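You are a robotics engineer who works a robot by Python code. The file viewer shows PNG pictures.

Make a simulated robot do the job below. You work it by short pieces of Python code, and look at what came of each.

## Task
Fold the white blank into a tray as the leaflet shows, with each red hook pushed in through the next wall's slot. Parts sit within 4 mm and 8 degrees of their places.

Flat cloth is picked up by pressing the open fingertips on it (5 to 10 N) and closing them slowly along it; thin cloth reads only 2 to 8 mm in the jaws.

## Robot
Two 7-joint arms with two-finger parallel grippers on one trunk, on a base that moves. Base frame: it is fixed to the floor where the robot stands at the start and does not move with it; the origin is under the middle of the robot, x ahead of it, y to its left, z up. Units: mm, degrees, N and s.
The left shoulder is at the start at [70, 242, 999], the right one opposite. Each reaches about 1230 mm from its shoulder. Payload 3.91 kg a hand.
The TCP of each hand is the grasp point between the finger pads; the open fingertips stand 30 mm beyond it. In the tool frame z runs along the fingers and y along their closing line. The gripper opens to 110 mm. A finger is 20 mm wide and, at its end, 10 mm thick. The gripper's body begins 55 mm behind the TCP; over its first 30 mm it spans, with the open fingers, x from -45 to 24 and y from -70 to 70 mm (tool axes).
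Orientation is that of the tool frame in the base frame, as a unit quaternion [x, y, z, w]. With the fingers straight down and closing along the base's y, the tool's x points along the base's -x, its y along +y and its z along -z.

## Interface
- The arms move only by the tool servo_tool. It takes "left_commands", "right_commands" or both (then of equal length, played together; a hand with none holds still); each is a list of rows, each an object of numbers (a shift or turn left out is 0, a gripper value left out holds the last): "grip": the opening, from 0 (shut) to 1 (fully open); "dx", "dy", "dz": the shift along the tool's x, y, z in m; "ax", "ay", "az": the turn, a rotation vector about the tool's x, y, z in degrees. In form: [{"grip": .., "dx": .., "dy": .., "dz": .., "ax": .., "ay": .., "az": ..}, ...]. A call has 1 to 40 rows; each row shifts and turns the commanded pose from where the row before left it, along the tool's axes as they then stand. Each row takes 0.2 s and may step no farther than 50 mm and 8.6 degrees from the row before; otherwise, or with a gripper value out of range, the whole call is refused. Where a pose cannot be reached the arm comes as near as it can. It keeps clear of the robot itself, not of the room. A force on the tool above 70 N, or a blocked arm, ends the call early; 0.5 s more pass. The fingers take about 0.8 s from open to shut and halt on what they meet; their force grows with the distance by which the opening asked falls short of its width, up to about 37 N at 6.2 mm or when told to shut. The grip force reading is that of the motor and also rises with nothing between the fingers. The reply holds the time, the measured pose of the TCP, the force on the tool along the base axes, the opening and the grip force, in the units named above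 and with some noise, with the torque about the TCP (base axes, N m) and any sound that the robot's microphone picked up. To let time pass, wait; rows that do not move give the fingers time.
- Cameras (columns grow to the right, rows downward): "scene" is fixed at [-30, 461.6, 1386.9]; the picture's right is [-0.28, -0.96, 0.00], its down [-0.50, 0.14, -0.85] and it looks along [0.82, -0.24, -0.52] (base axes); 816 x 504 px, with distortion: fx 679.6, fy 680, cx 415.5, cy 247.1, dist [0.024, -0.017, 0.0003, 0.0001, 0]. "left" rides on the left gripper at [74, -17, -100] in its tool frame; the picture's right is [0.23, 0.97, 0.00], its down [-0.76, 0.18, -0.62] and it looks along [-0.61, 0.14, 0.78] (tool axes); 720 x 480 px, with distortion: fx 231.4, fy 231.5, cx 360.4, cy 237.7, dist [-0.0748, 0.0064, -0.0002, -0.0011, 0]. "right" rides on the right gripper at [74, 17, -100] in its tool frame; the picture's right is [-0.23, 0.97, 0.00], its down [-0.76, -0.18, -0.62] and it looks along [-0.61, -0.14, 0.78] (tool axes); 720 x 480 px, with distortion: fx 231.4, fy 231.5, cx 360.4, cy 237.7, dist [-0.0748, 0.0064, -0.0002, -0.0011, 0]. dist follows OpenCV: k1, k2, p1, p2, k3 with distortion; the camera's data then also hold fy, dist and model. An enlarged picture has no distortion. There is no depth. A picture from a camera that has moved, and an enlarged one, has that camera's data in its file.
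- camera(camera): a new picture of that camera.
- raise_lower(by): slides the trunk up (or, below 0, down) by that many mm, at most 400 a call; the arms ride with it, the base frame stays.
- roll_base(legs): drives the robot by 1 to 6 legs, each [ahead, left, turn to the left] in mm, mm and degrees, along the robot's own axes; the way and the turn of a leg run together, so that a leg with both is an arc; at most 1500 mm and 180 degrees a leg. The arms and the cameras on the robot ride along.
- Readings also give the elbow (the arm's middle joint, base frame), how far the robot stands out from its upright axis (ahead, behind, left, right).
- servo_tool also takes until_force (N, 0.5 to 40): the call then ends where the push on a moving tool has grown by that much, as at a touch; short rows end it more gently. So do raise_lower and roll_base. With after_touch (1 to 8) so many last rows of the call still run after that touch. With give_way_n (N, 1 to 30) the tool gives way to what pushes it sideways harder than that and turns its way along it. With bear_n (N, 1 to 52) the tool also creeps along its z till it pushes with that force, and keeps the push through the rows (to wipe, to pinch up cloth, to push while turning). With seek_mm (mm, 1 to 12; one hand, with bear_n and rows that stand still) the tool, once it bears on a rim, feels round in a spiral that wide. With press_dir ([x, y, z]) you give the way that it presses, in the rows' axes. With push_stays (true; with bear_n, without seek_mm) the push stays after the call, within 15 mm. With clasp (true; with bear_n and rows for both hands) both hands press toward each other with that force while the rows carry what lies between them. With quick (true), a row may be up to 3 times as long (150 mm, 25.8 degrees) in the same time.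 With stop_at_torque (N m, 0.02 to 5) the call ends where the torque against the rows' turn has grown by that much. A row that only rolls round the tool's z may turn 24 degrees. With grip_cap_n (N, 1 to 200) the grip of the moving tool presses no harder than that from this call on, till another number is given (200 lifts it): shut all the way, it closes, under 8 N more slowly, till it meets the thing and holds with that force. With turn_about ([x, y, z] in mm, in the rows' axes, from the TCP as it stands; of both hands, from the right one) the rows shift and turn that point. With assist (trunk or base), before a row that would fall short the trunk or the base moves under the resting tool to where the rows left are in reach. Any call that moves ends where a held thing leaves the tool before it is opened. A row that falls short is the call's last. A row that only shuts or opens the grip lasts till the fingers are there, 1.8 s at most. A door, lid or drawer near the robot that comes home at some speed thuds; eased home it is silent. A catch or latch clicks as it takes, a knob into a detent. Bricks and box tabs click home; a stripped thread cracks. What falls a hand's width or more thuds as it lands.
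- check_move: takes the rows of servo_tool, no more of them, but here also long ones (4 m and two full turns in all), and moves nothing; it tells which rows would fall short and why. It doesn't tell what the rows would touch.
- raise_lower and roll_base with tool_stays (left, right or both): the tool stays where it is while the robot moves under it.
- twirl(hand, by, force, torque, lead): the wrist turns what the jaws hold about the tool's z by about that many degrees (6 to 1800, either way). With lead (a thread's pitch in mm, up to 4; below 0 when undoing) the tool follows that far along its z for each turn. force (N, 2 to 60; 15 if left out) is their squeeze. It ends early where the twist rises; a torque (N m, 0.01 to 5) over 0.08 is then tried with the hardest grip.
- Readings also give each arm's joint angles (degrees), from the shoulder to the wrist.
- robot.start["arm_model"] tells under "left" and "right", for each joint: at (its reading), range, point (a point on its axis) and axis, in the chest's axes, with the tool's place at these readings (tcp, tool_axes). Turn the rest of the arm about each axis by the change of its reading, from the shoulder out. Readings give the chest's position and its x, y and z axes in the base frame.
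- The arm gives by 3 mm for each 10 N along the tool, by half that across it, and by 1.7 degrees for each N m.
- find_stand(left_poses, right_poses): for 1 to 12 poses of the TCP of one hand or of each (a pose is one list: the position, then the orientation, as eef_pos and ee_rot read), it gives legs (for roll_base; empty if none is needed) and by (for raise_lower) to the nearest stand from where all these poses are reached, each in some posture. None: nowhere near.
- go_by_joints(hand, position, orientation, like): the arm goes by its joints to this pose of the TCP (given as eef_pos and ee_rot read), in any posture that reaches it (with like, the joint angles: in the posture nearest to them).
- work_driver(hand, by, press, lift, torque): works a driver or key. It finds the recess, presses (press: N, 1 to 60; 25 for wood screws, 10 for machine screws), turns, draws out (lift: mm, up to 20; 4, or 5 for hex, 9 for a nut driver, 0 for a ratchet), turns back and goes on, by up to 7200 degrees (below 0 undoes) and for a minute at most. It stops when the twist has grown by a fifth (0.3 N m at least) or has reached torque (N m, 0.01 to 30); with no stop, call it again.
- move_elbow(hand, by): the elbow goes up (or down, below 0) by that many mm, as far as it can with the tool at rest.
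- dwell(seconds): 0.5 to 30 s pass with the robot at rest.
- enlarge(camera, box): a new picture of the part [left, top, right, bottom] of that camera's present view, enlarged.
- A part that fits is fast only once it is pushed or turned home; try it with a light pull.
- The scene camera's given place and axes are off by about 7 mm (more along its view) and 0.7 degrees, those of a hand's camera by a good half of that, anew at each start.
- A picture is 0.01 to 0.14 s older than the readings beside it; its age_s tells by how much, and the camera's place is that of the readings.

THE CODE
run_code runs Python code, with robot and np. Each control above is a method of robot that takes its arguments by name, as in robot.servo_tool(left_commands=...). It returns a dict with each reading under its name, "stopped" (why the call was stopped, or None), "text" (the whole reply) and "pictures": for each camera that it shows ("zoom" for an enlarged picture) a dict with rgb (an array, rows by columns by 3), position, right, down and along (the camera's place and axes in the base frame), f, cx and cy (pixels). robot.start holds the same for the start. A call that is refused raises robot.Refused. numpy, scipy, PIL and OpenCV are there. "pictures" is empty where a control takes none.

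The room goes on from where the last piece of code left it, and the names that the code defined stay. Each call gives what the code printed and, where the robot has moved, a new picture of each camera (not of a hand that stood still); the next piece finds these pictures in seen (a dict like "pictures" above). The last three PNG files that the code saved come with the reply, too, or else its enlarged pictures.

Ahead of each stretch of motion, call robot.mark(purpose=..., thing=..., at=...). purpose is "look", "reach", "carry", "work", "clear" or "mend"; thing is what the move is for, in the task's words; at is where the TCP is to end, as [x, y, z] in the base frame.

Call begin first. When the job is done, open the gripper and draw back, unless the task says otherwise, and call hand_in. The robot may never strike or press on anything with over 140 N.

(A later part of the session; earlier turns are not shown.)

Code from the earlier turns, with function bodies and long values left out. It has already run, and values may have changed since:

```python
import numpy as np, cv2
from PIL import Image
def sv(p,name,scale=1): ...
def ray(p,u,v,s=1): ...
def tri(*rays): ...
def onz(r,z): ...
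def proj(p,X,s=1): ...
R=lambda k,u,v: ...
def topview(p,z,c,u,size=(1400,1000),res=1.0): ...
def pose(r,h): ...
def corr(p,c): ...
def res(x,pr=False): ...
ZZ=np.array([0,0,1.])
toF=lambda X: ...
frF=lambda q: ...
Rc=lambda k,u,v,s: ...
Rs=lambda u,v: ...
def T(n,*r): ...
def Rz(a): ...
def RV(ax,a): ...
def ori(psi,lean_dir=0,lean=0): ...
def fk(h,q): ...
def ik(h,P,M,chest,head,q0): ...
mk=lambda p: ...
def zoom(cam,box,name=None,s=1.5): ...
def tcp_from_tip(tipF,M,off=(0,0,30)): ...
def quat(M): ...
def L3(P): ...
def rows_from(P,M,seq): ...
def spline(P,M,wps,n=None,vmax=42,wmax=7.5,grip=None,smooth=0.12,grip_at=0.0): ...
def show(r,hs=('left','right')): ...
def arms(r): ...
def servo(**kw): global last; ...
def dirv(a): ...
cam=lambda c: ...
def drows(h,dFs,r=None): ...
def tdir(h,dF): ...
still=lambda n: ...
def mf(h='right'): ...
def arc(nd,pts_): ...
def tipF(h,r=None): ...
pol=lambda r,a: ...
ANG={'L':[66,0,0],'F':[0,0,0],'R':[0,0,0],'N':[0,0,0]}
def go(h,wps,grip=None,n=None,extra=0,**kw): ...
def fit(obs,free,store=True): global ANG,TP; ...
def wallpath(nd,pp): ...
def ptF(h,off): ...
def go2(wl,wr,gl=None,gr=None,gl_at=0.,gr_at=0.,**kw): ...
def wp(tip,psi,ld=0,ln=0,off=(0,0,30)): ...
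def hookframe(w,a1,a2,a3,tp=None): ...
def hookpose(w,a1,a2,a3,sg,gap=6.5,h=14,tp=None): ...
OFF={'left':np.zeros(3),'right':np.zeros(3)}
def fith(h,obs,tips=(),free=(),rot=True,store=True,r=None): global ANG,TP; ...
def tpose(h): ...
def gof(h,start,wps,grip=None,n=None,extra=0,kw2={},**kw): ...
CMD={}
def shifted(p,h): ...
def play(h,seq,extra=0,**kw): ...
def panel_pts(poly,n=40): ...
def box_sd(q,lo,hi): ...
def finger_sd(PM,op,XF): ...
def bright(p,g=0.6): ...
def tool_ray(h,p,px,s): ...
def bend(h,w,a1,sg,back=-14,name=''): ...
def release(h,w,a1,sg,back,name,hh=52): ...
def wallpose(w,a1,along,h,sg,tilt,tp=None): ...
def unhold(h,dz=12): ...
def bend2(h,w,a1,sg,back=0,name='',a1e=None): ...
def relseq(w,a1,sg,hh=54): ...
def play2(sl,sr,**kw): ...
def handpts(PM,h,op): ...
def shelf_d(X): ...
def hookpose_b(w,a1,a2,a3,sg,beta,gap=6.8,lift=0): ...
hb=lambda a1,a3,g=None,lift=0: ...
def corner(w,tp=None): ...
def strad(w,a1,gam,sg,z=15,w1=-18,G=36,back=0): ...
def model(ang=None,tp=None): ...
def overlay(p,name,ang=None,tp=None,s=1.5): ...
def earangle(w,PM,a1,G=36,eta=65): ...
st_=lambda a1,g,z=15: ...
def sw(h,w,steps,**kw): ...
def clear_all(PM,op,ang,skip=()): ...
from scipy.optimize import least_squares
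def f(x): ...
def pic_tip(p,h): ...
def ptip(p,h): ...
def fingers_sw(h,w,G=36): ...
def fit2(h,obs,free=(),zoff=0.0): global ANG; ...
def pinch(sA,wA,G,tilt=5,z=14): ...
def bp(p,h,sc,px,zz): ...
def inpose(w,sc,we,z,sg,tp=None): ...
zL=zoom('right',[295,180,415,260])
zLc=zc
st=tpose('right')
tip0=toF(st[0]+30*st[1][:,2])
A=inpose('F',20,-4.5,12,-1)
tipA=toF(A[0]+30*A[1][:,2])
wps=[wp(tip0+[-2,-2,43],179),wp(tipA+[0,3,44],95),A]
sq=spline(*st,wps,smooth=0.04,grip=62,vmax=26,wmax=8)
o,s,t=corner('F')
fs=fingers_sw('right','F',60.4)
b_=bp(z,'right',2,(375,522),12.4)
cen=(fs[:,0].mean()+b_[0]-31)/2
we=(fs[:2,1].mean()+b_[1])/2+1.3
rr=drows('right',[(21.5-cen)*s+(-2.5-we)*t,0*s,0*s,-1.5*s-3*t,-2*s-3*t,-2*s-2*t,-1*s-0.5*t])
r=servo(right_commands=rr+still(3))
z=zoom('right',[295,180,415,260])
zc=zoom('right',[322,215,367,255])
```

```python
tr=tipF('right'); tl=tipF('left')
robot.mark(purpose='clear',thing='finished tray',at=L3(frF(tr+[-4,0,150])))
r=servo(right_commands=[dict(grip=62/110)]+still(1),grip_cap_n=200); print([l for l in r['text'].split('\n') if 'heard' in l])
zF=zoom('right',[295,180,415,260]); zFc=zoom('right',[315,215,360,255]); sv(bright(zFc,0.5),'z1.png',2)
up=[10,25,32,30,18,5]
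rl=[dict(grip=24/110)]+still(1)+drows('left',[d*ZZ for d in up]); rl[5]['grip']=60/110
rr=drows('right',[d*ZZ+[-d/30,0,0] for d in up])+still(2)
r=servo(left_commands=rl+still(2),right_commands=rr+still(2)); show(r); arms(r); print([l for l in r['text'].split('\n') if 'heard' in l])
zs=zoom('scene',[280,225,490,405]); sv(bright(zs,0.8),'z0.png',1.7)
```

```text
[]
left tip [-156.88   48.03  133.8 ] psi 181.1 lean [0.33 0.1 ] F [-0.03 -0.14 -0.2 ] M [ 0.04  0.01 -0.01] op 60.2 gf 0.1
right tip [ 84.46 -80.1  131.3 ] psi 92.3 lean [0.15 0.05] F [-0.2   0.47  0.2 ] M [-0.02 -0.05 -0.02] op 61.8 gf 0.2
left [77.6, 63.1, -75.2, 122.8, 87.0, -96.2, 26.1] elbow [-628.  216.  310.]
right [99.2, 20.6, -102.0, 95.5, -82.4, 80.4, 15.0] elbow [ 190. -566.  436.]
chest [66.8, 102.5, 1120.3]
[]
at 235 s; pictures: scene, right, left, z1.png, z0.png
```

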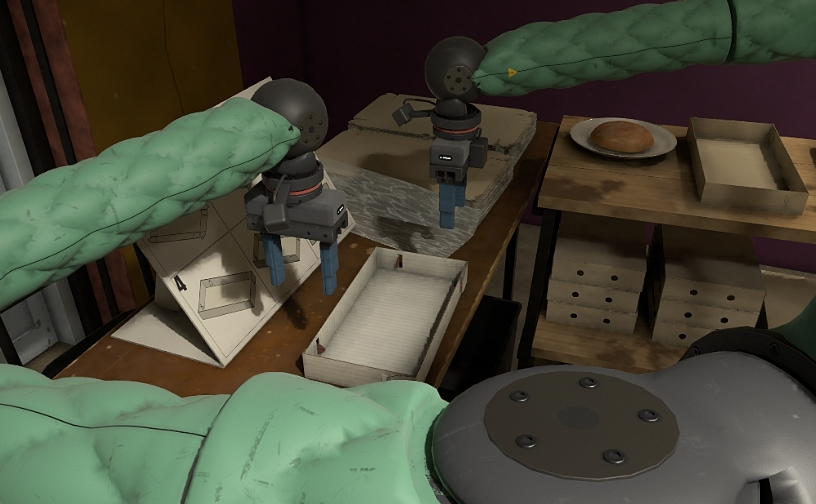

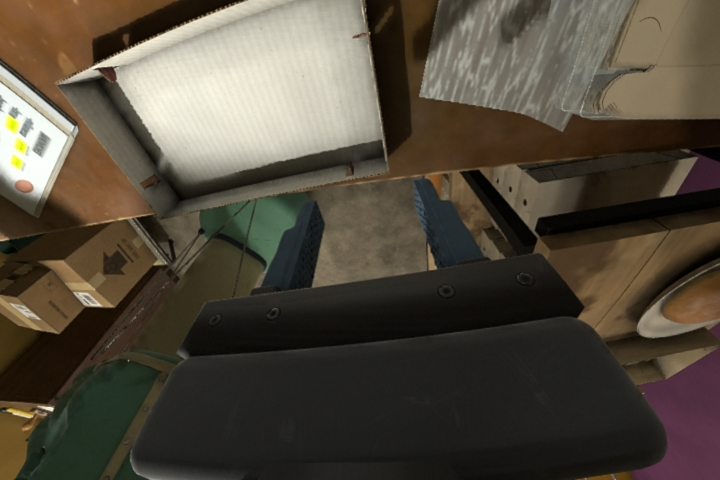

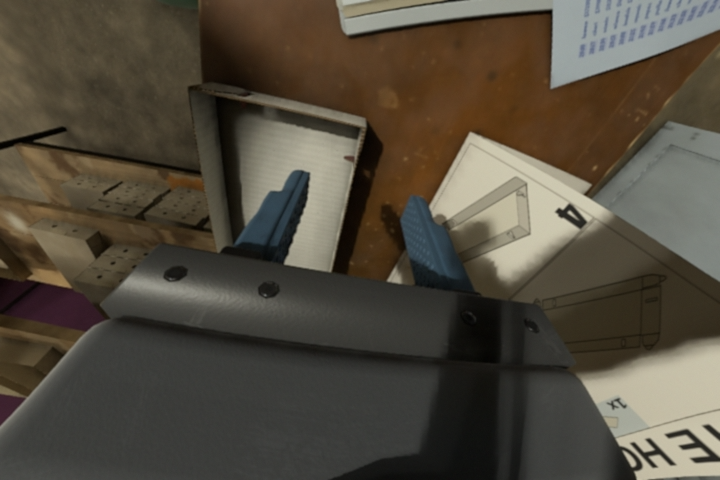

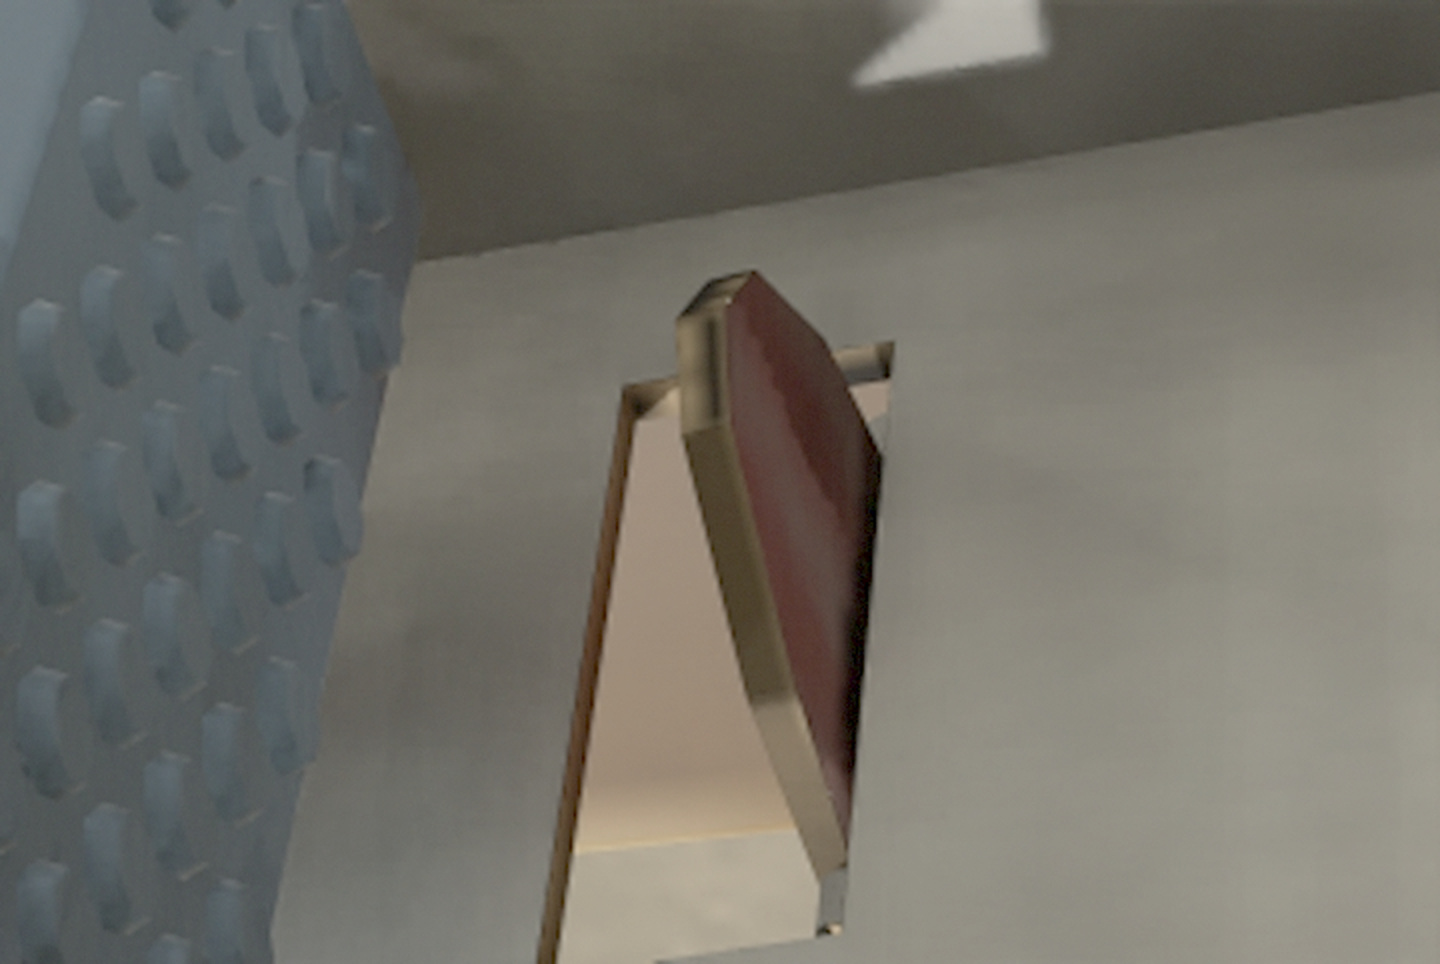

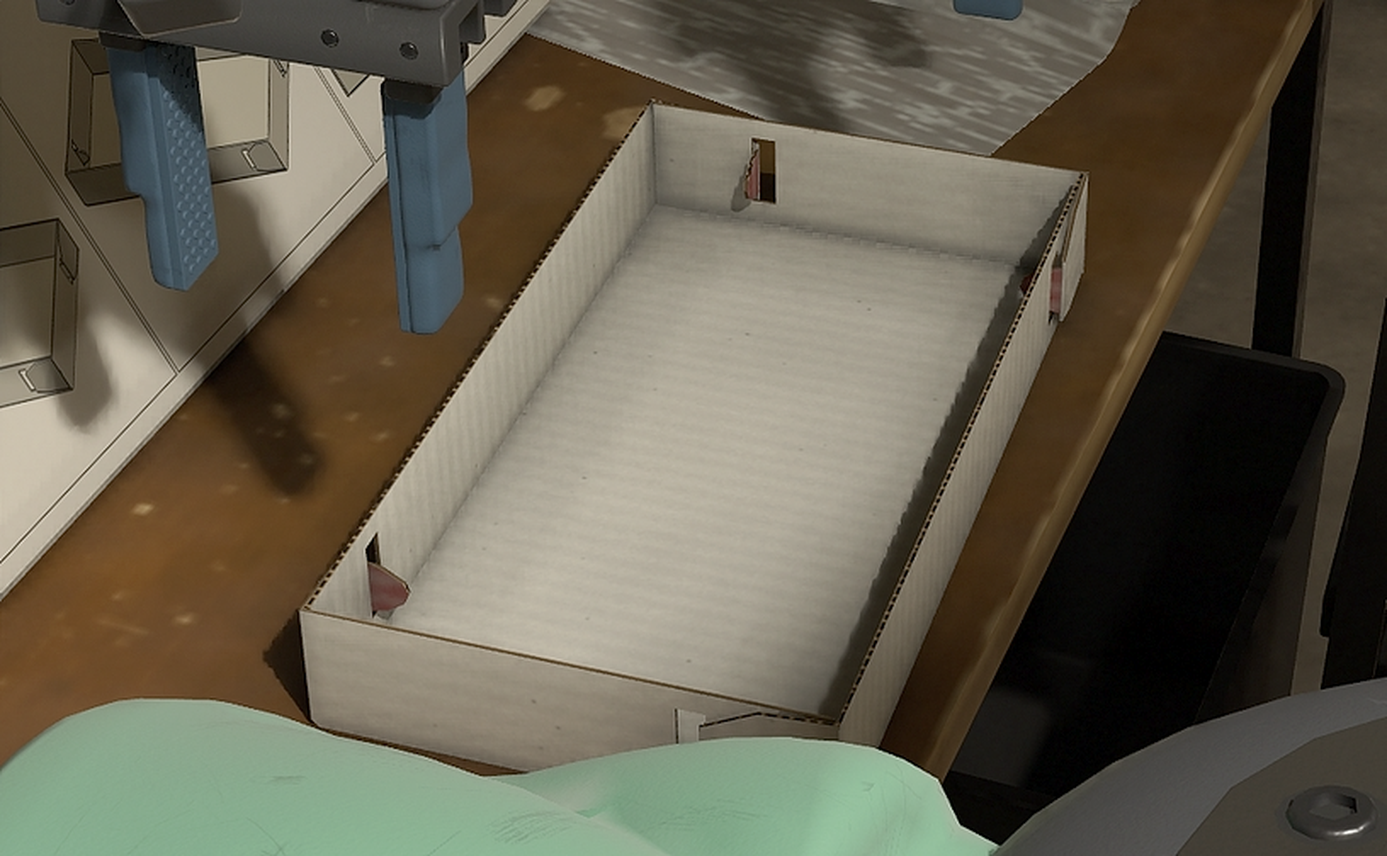

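```python
r=robot.dwell(seconds=3); print([l for l in r['text'].split('\n') if 'heard' in l])
NOM={w:[90,90,90] for w in 'LRNF'}; m=model(NOM); tiles=[]; ZZS={}
for h,k in (('right','Fs'),('right','Rs'),('right','Ns'),('right','Ls'),('left','Ls'),('left','Ns')):
    p=cam(h); c=proj(p,frF(m[k].mean(0)[None]),1)[0]
    zz=zoom(h,[c[0]-33,max(c[1]-22,0),c[0]+33,max(c[1]-22,0)+44]); ZZS[h+k]=zz
    tiles.append(bright(zz,0.55)['rgb'][:480,:720])
Image.fromarray(np.vstack([np.hstack(tiles[:2]),np.hstack(tiles[2:4])])).save('z0.png')
Image.fromarray(np.hstack(tiles[4:])).save('z1.png')
overlay(bright(shifted(cam('right'),'right')),'o1',NOM,s=2)
```

```text
[]
at 238 s; pictures: scene, z0.png, z1.png, o1.png
```

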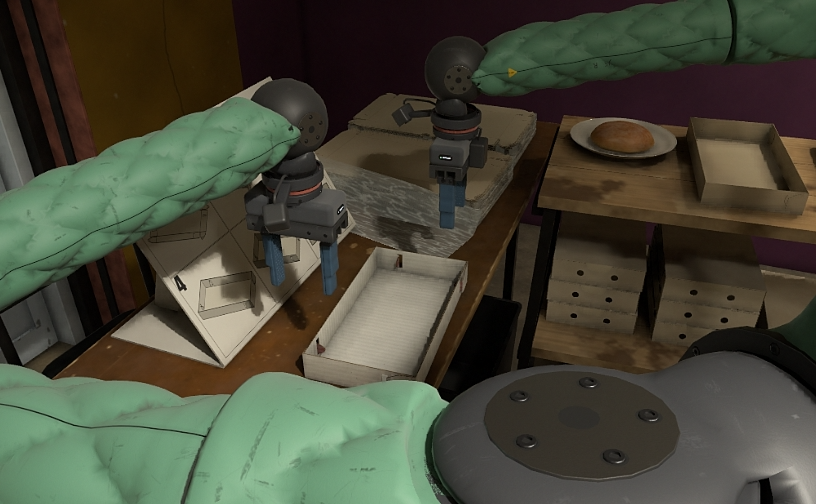

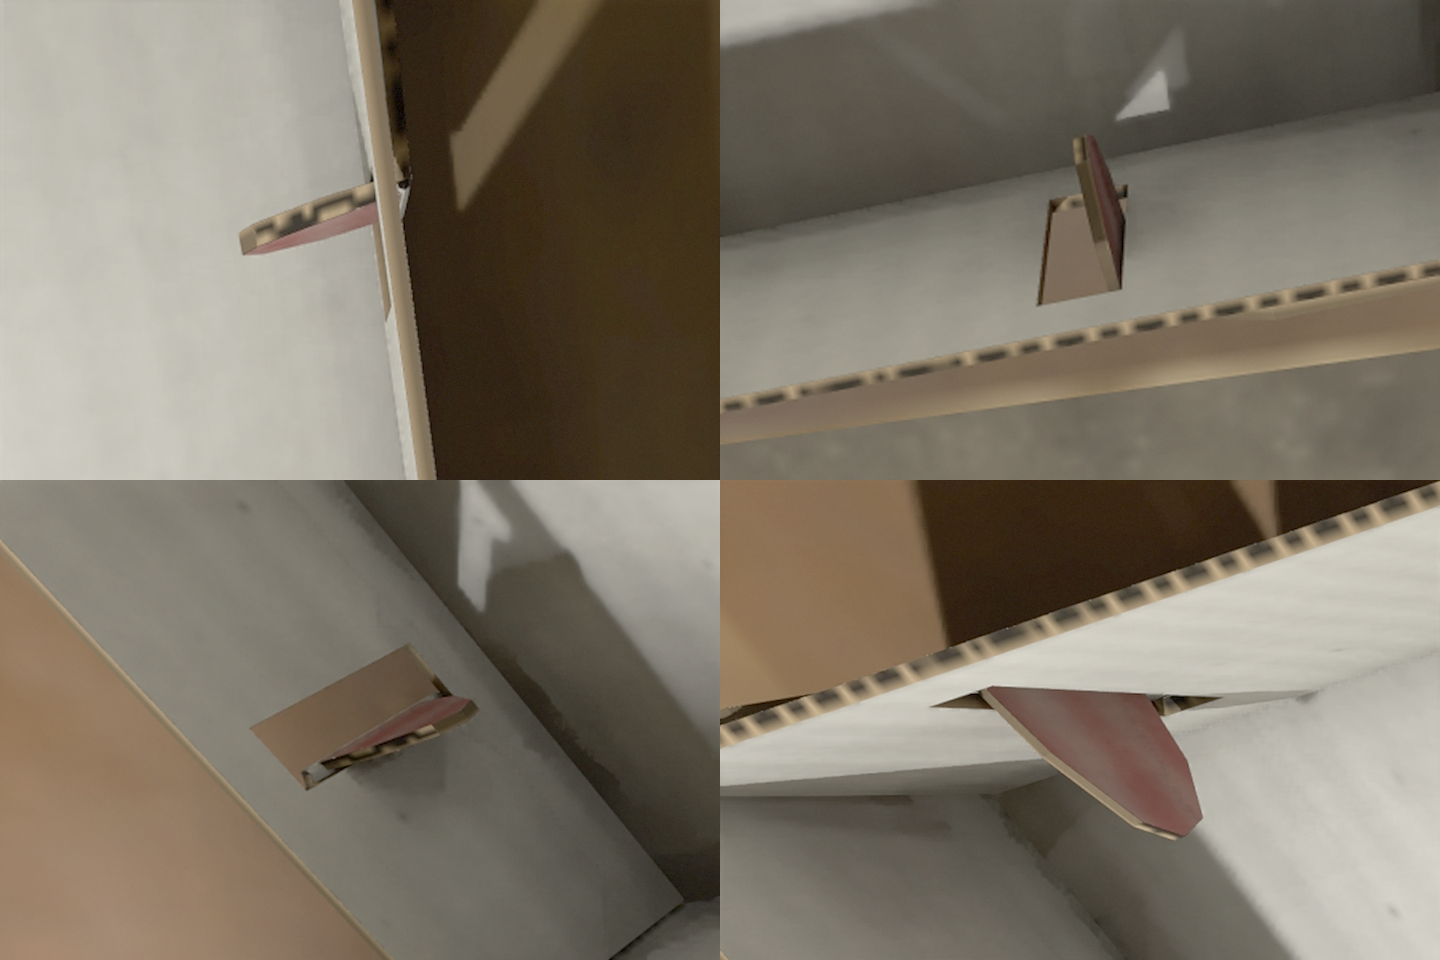

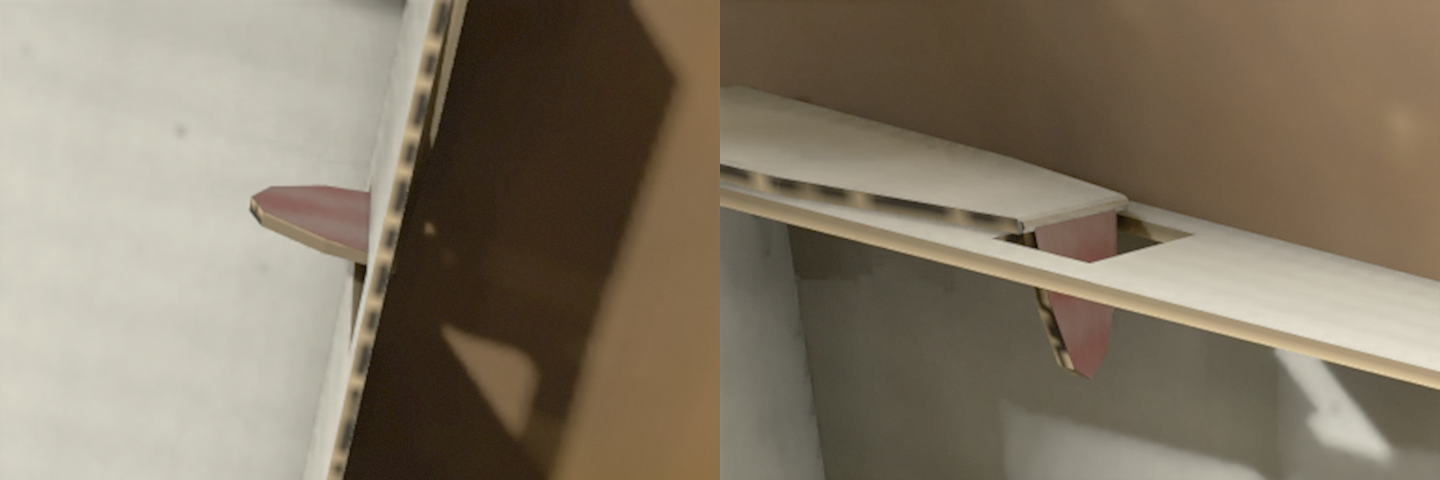

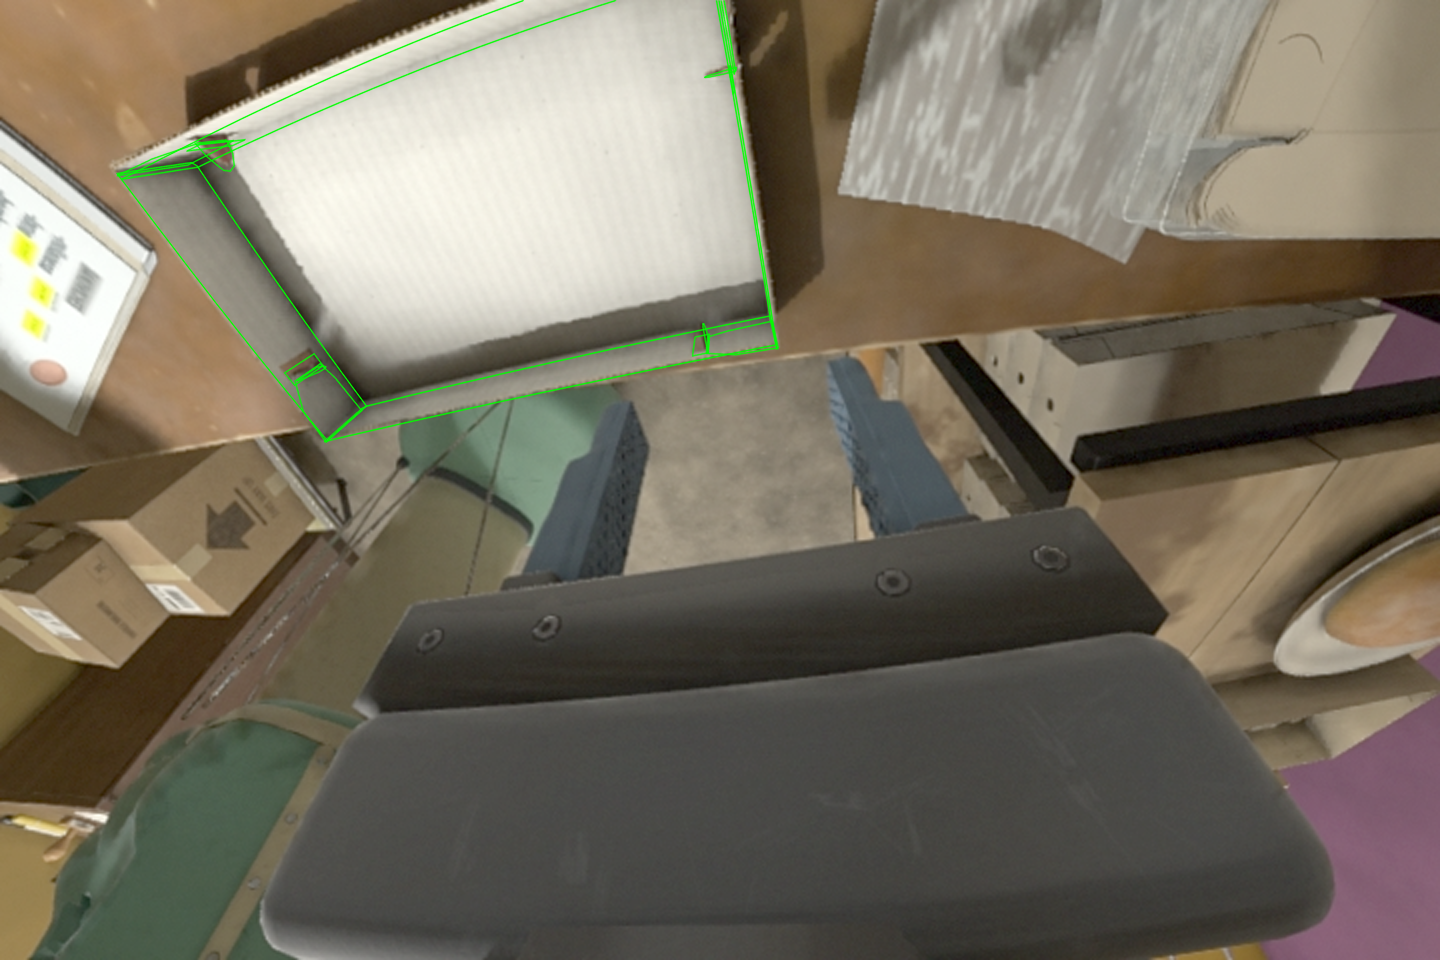

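```python
def hk(zz,w,pts,extra=()):
    def f(x):
        a=dict(NOM); a[w]=[90,x[3],x[2]]; m=model(a); o_=[]
        for k,i,px in pts: o_+=list(proj(zz,frF(m[k][i][None]),1)[0]+x[:2]-px)
        return np.r_[o_,(x[3]-89.5)*2]
    so=least_squares(f,[0,0,90,90]); print(w,'ear %.1f hook %.1f abs %.1f'%(so.x[3],so.x[2],so.x[2]+so.x[3]),np.round(so.fun,0)); return so.x
tiles=[]
for key,w,sl,pts in [('rightFs','L','Fs',[('Fs',1,(372,177)),('Fs',3,(386,322)),('Lh',3,(239,233)),('Lh_o',3,(243,255))]),
  ('rightRs','F','Rs',[('Rs',0,(408,184)),('Rs',1,(402,288)),('Rs',2,(317,305)),('Fh',3,(364,138)),('Fh_o',3,(353,142))]),
  ('leftLs','N','Ls',[('Ls',1,(366,264)),('Ls',2,(352,350)),('Nh',3,(251,197)),('Nh',2,(272,186))]),
  ('leftNs','R','Ns',[('Ns_o',1,(273,239)),('Ns_o',2,(368,263)),('Ns_o',3,(474,235)),('Rh_o',3,(372,378)),('Rh_o',2,(387,355))])]:
    zz=ZZS[key]; x=hk(zz,w,pts); im=bright(zz,0.55)['rgb'][:480,:720].copy(); m=model(NOM)
    for k in (sl,w+'h',w+'h_o'):
        cv2.polylines(im,[np.round(proj(zz,frF(m[k]),1)+x[:2]).astype(np.int32)],True,(0,255,0),1,cv2.LINE_AA)
    top=m[sl[0]][1]+np.outer([10,70],(m[sl[0]][2]-m[sl[0]][1])/np.linalg.norm(m[sl[0]][2]-m[sl[0]][1]))
    cv2.polylines(im,[np.round(proj(zz,frF(top),1)+x[:2]).astype(np.int32)],False,(0,255,0),1,cv2.LINE_AA)
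    tiles.append(im)
Image.fromarray(np.vstack([np.hstack(tiles[:2]),np.hstack(tiles[2:4])])).save('z0.png')
```

```text
L ear 91.0 hook 91.2 abs 182.2 [-1. -6.  1.  6.  1. -0.  0.  0.  3.]
F ear 88.6 hook 86.5 abs 175.1 [ 1.  2. -1. -1.  1. -1.  1. -0. -1. -0. -2.]
N ear 91.4 hook 85.6 abs 177.0 [ 1.  0. -3. -1. -0. -0.  1.  0.  4.]
R ear 91.3 hook 91.1 abs 182.5 [-2.  1.  0.  1.  2. -1. -0.  2.  0. -3.  4.]
at 238 s; pictures: z0.png
```

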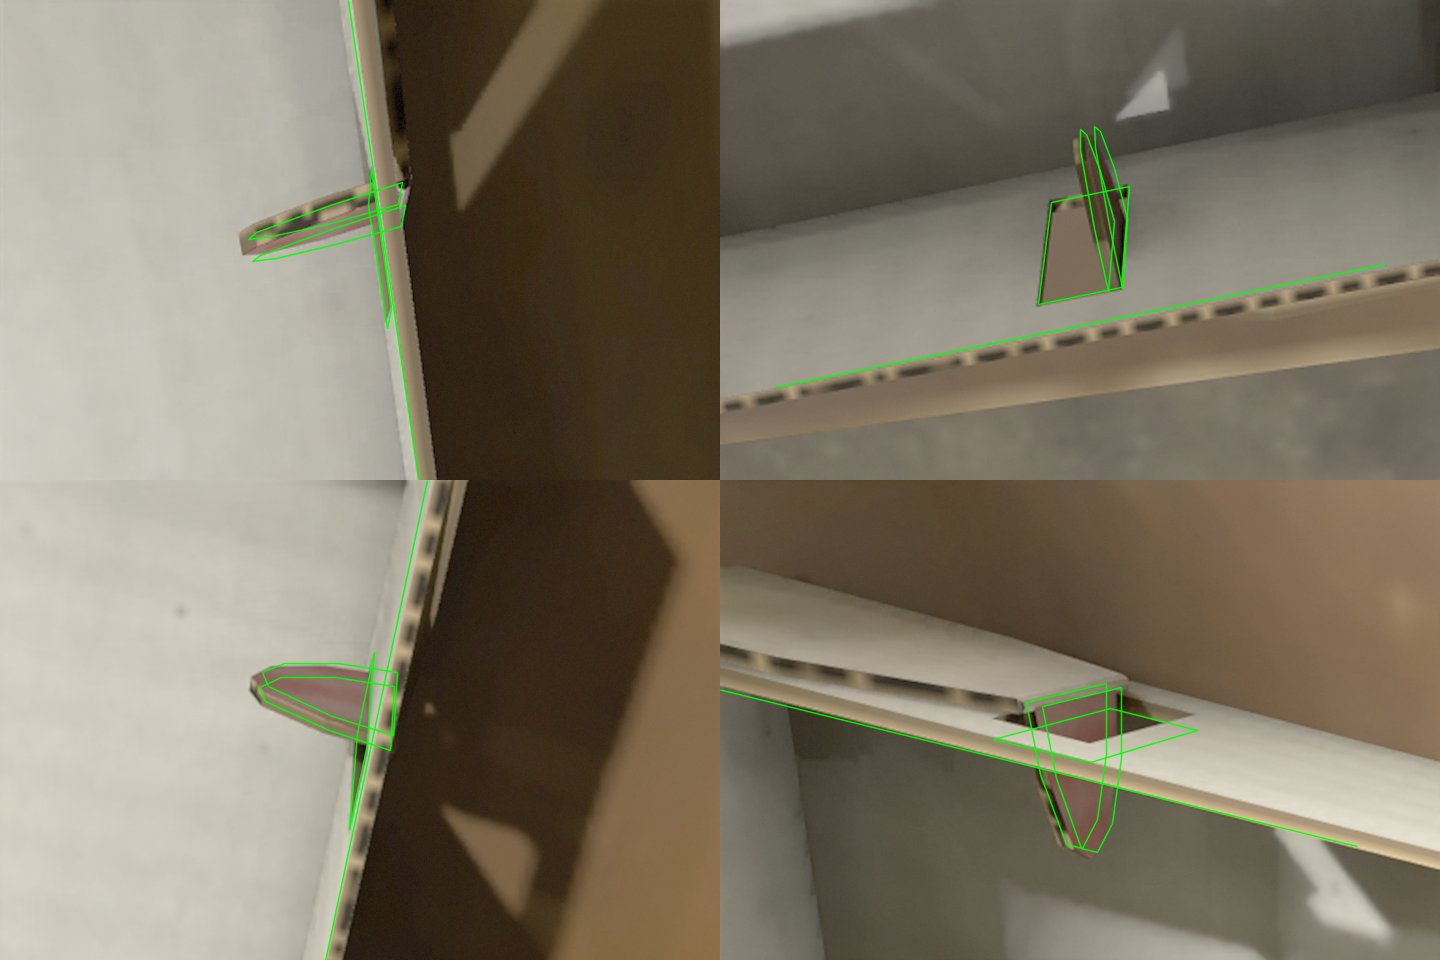

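```python
hk(zFc,'F',[('Rs',0,(448,170)),('Rs',1,(422.5,466)),('Rs',3,(311,193.5)),('Fh',3,(363.5,152.5)),('Fh_o',3,(338,160)),('Fh_o',6,(410.5,440))])
hk(zFc,'F',[('Fh',3,(363.5,152.5)),('Fh_o',3,(338,160)),('Fh_o',6,(410.5,440)),('Fh_o',6,(410.5,440))])
hk(zLc,'L',[('Lh',3,(349.5,78)),('Lh_o',3,(323,85)),('Lh_o',6,(386,369)),('Lh_o',6,(386,369))])
```

```text
F ear 88.8 hook 87.3 abs 176.0 [ 3.  2. -4. -4.  6.  1. -0.  1.  1. -1. -5.  1. -1.]
F ear 89.5 hook 85.4 abs 174.9 [-1.  1.  1. -1.  0.  0.  0.  0. -0.]
L ear 90.0 hook 88.3 abs 178.3 [-1.  2.  1.  0. -0. -1. -0. -1.  1.]
at 238 s; pictures: none, as the robot has not moved
```

Request:
hand_in()

```text
Handed in.
```

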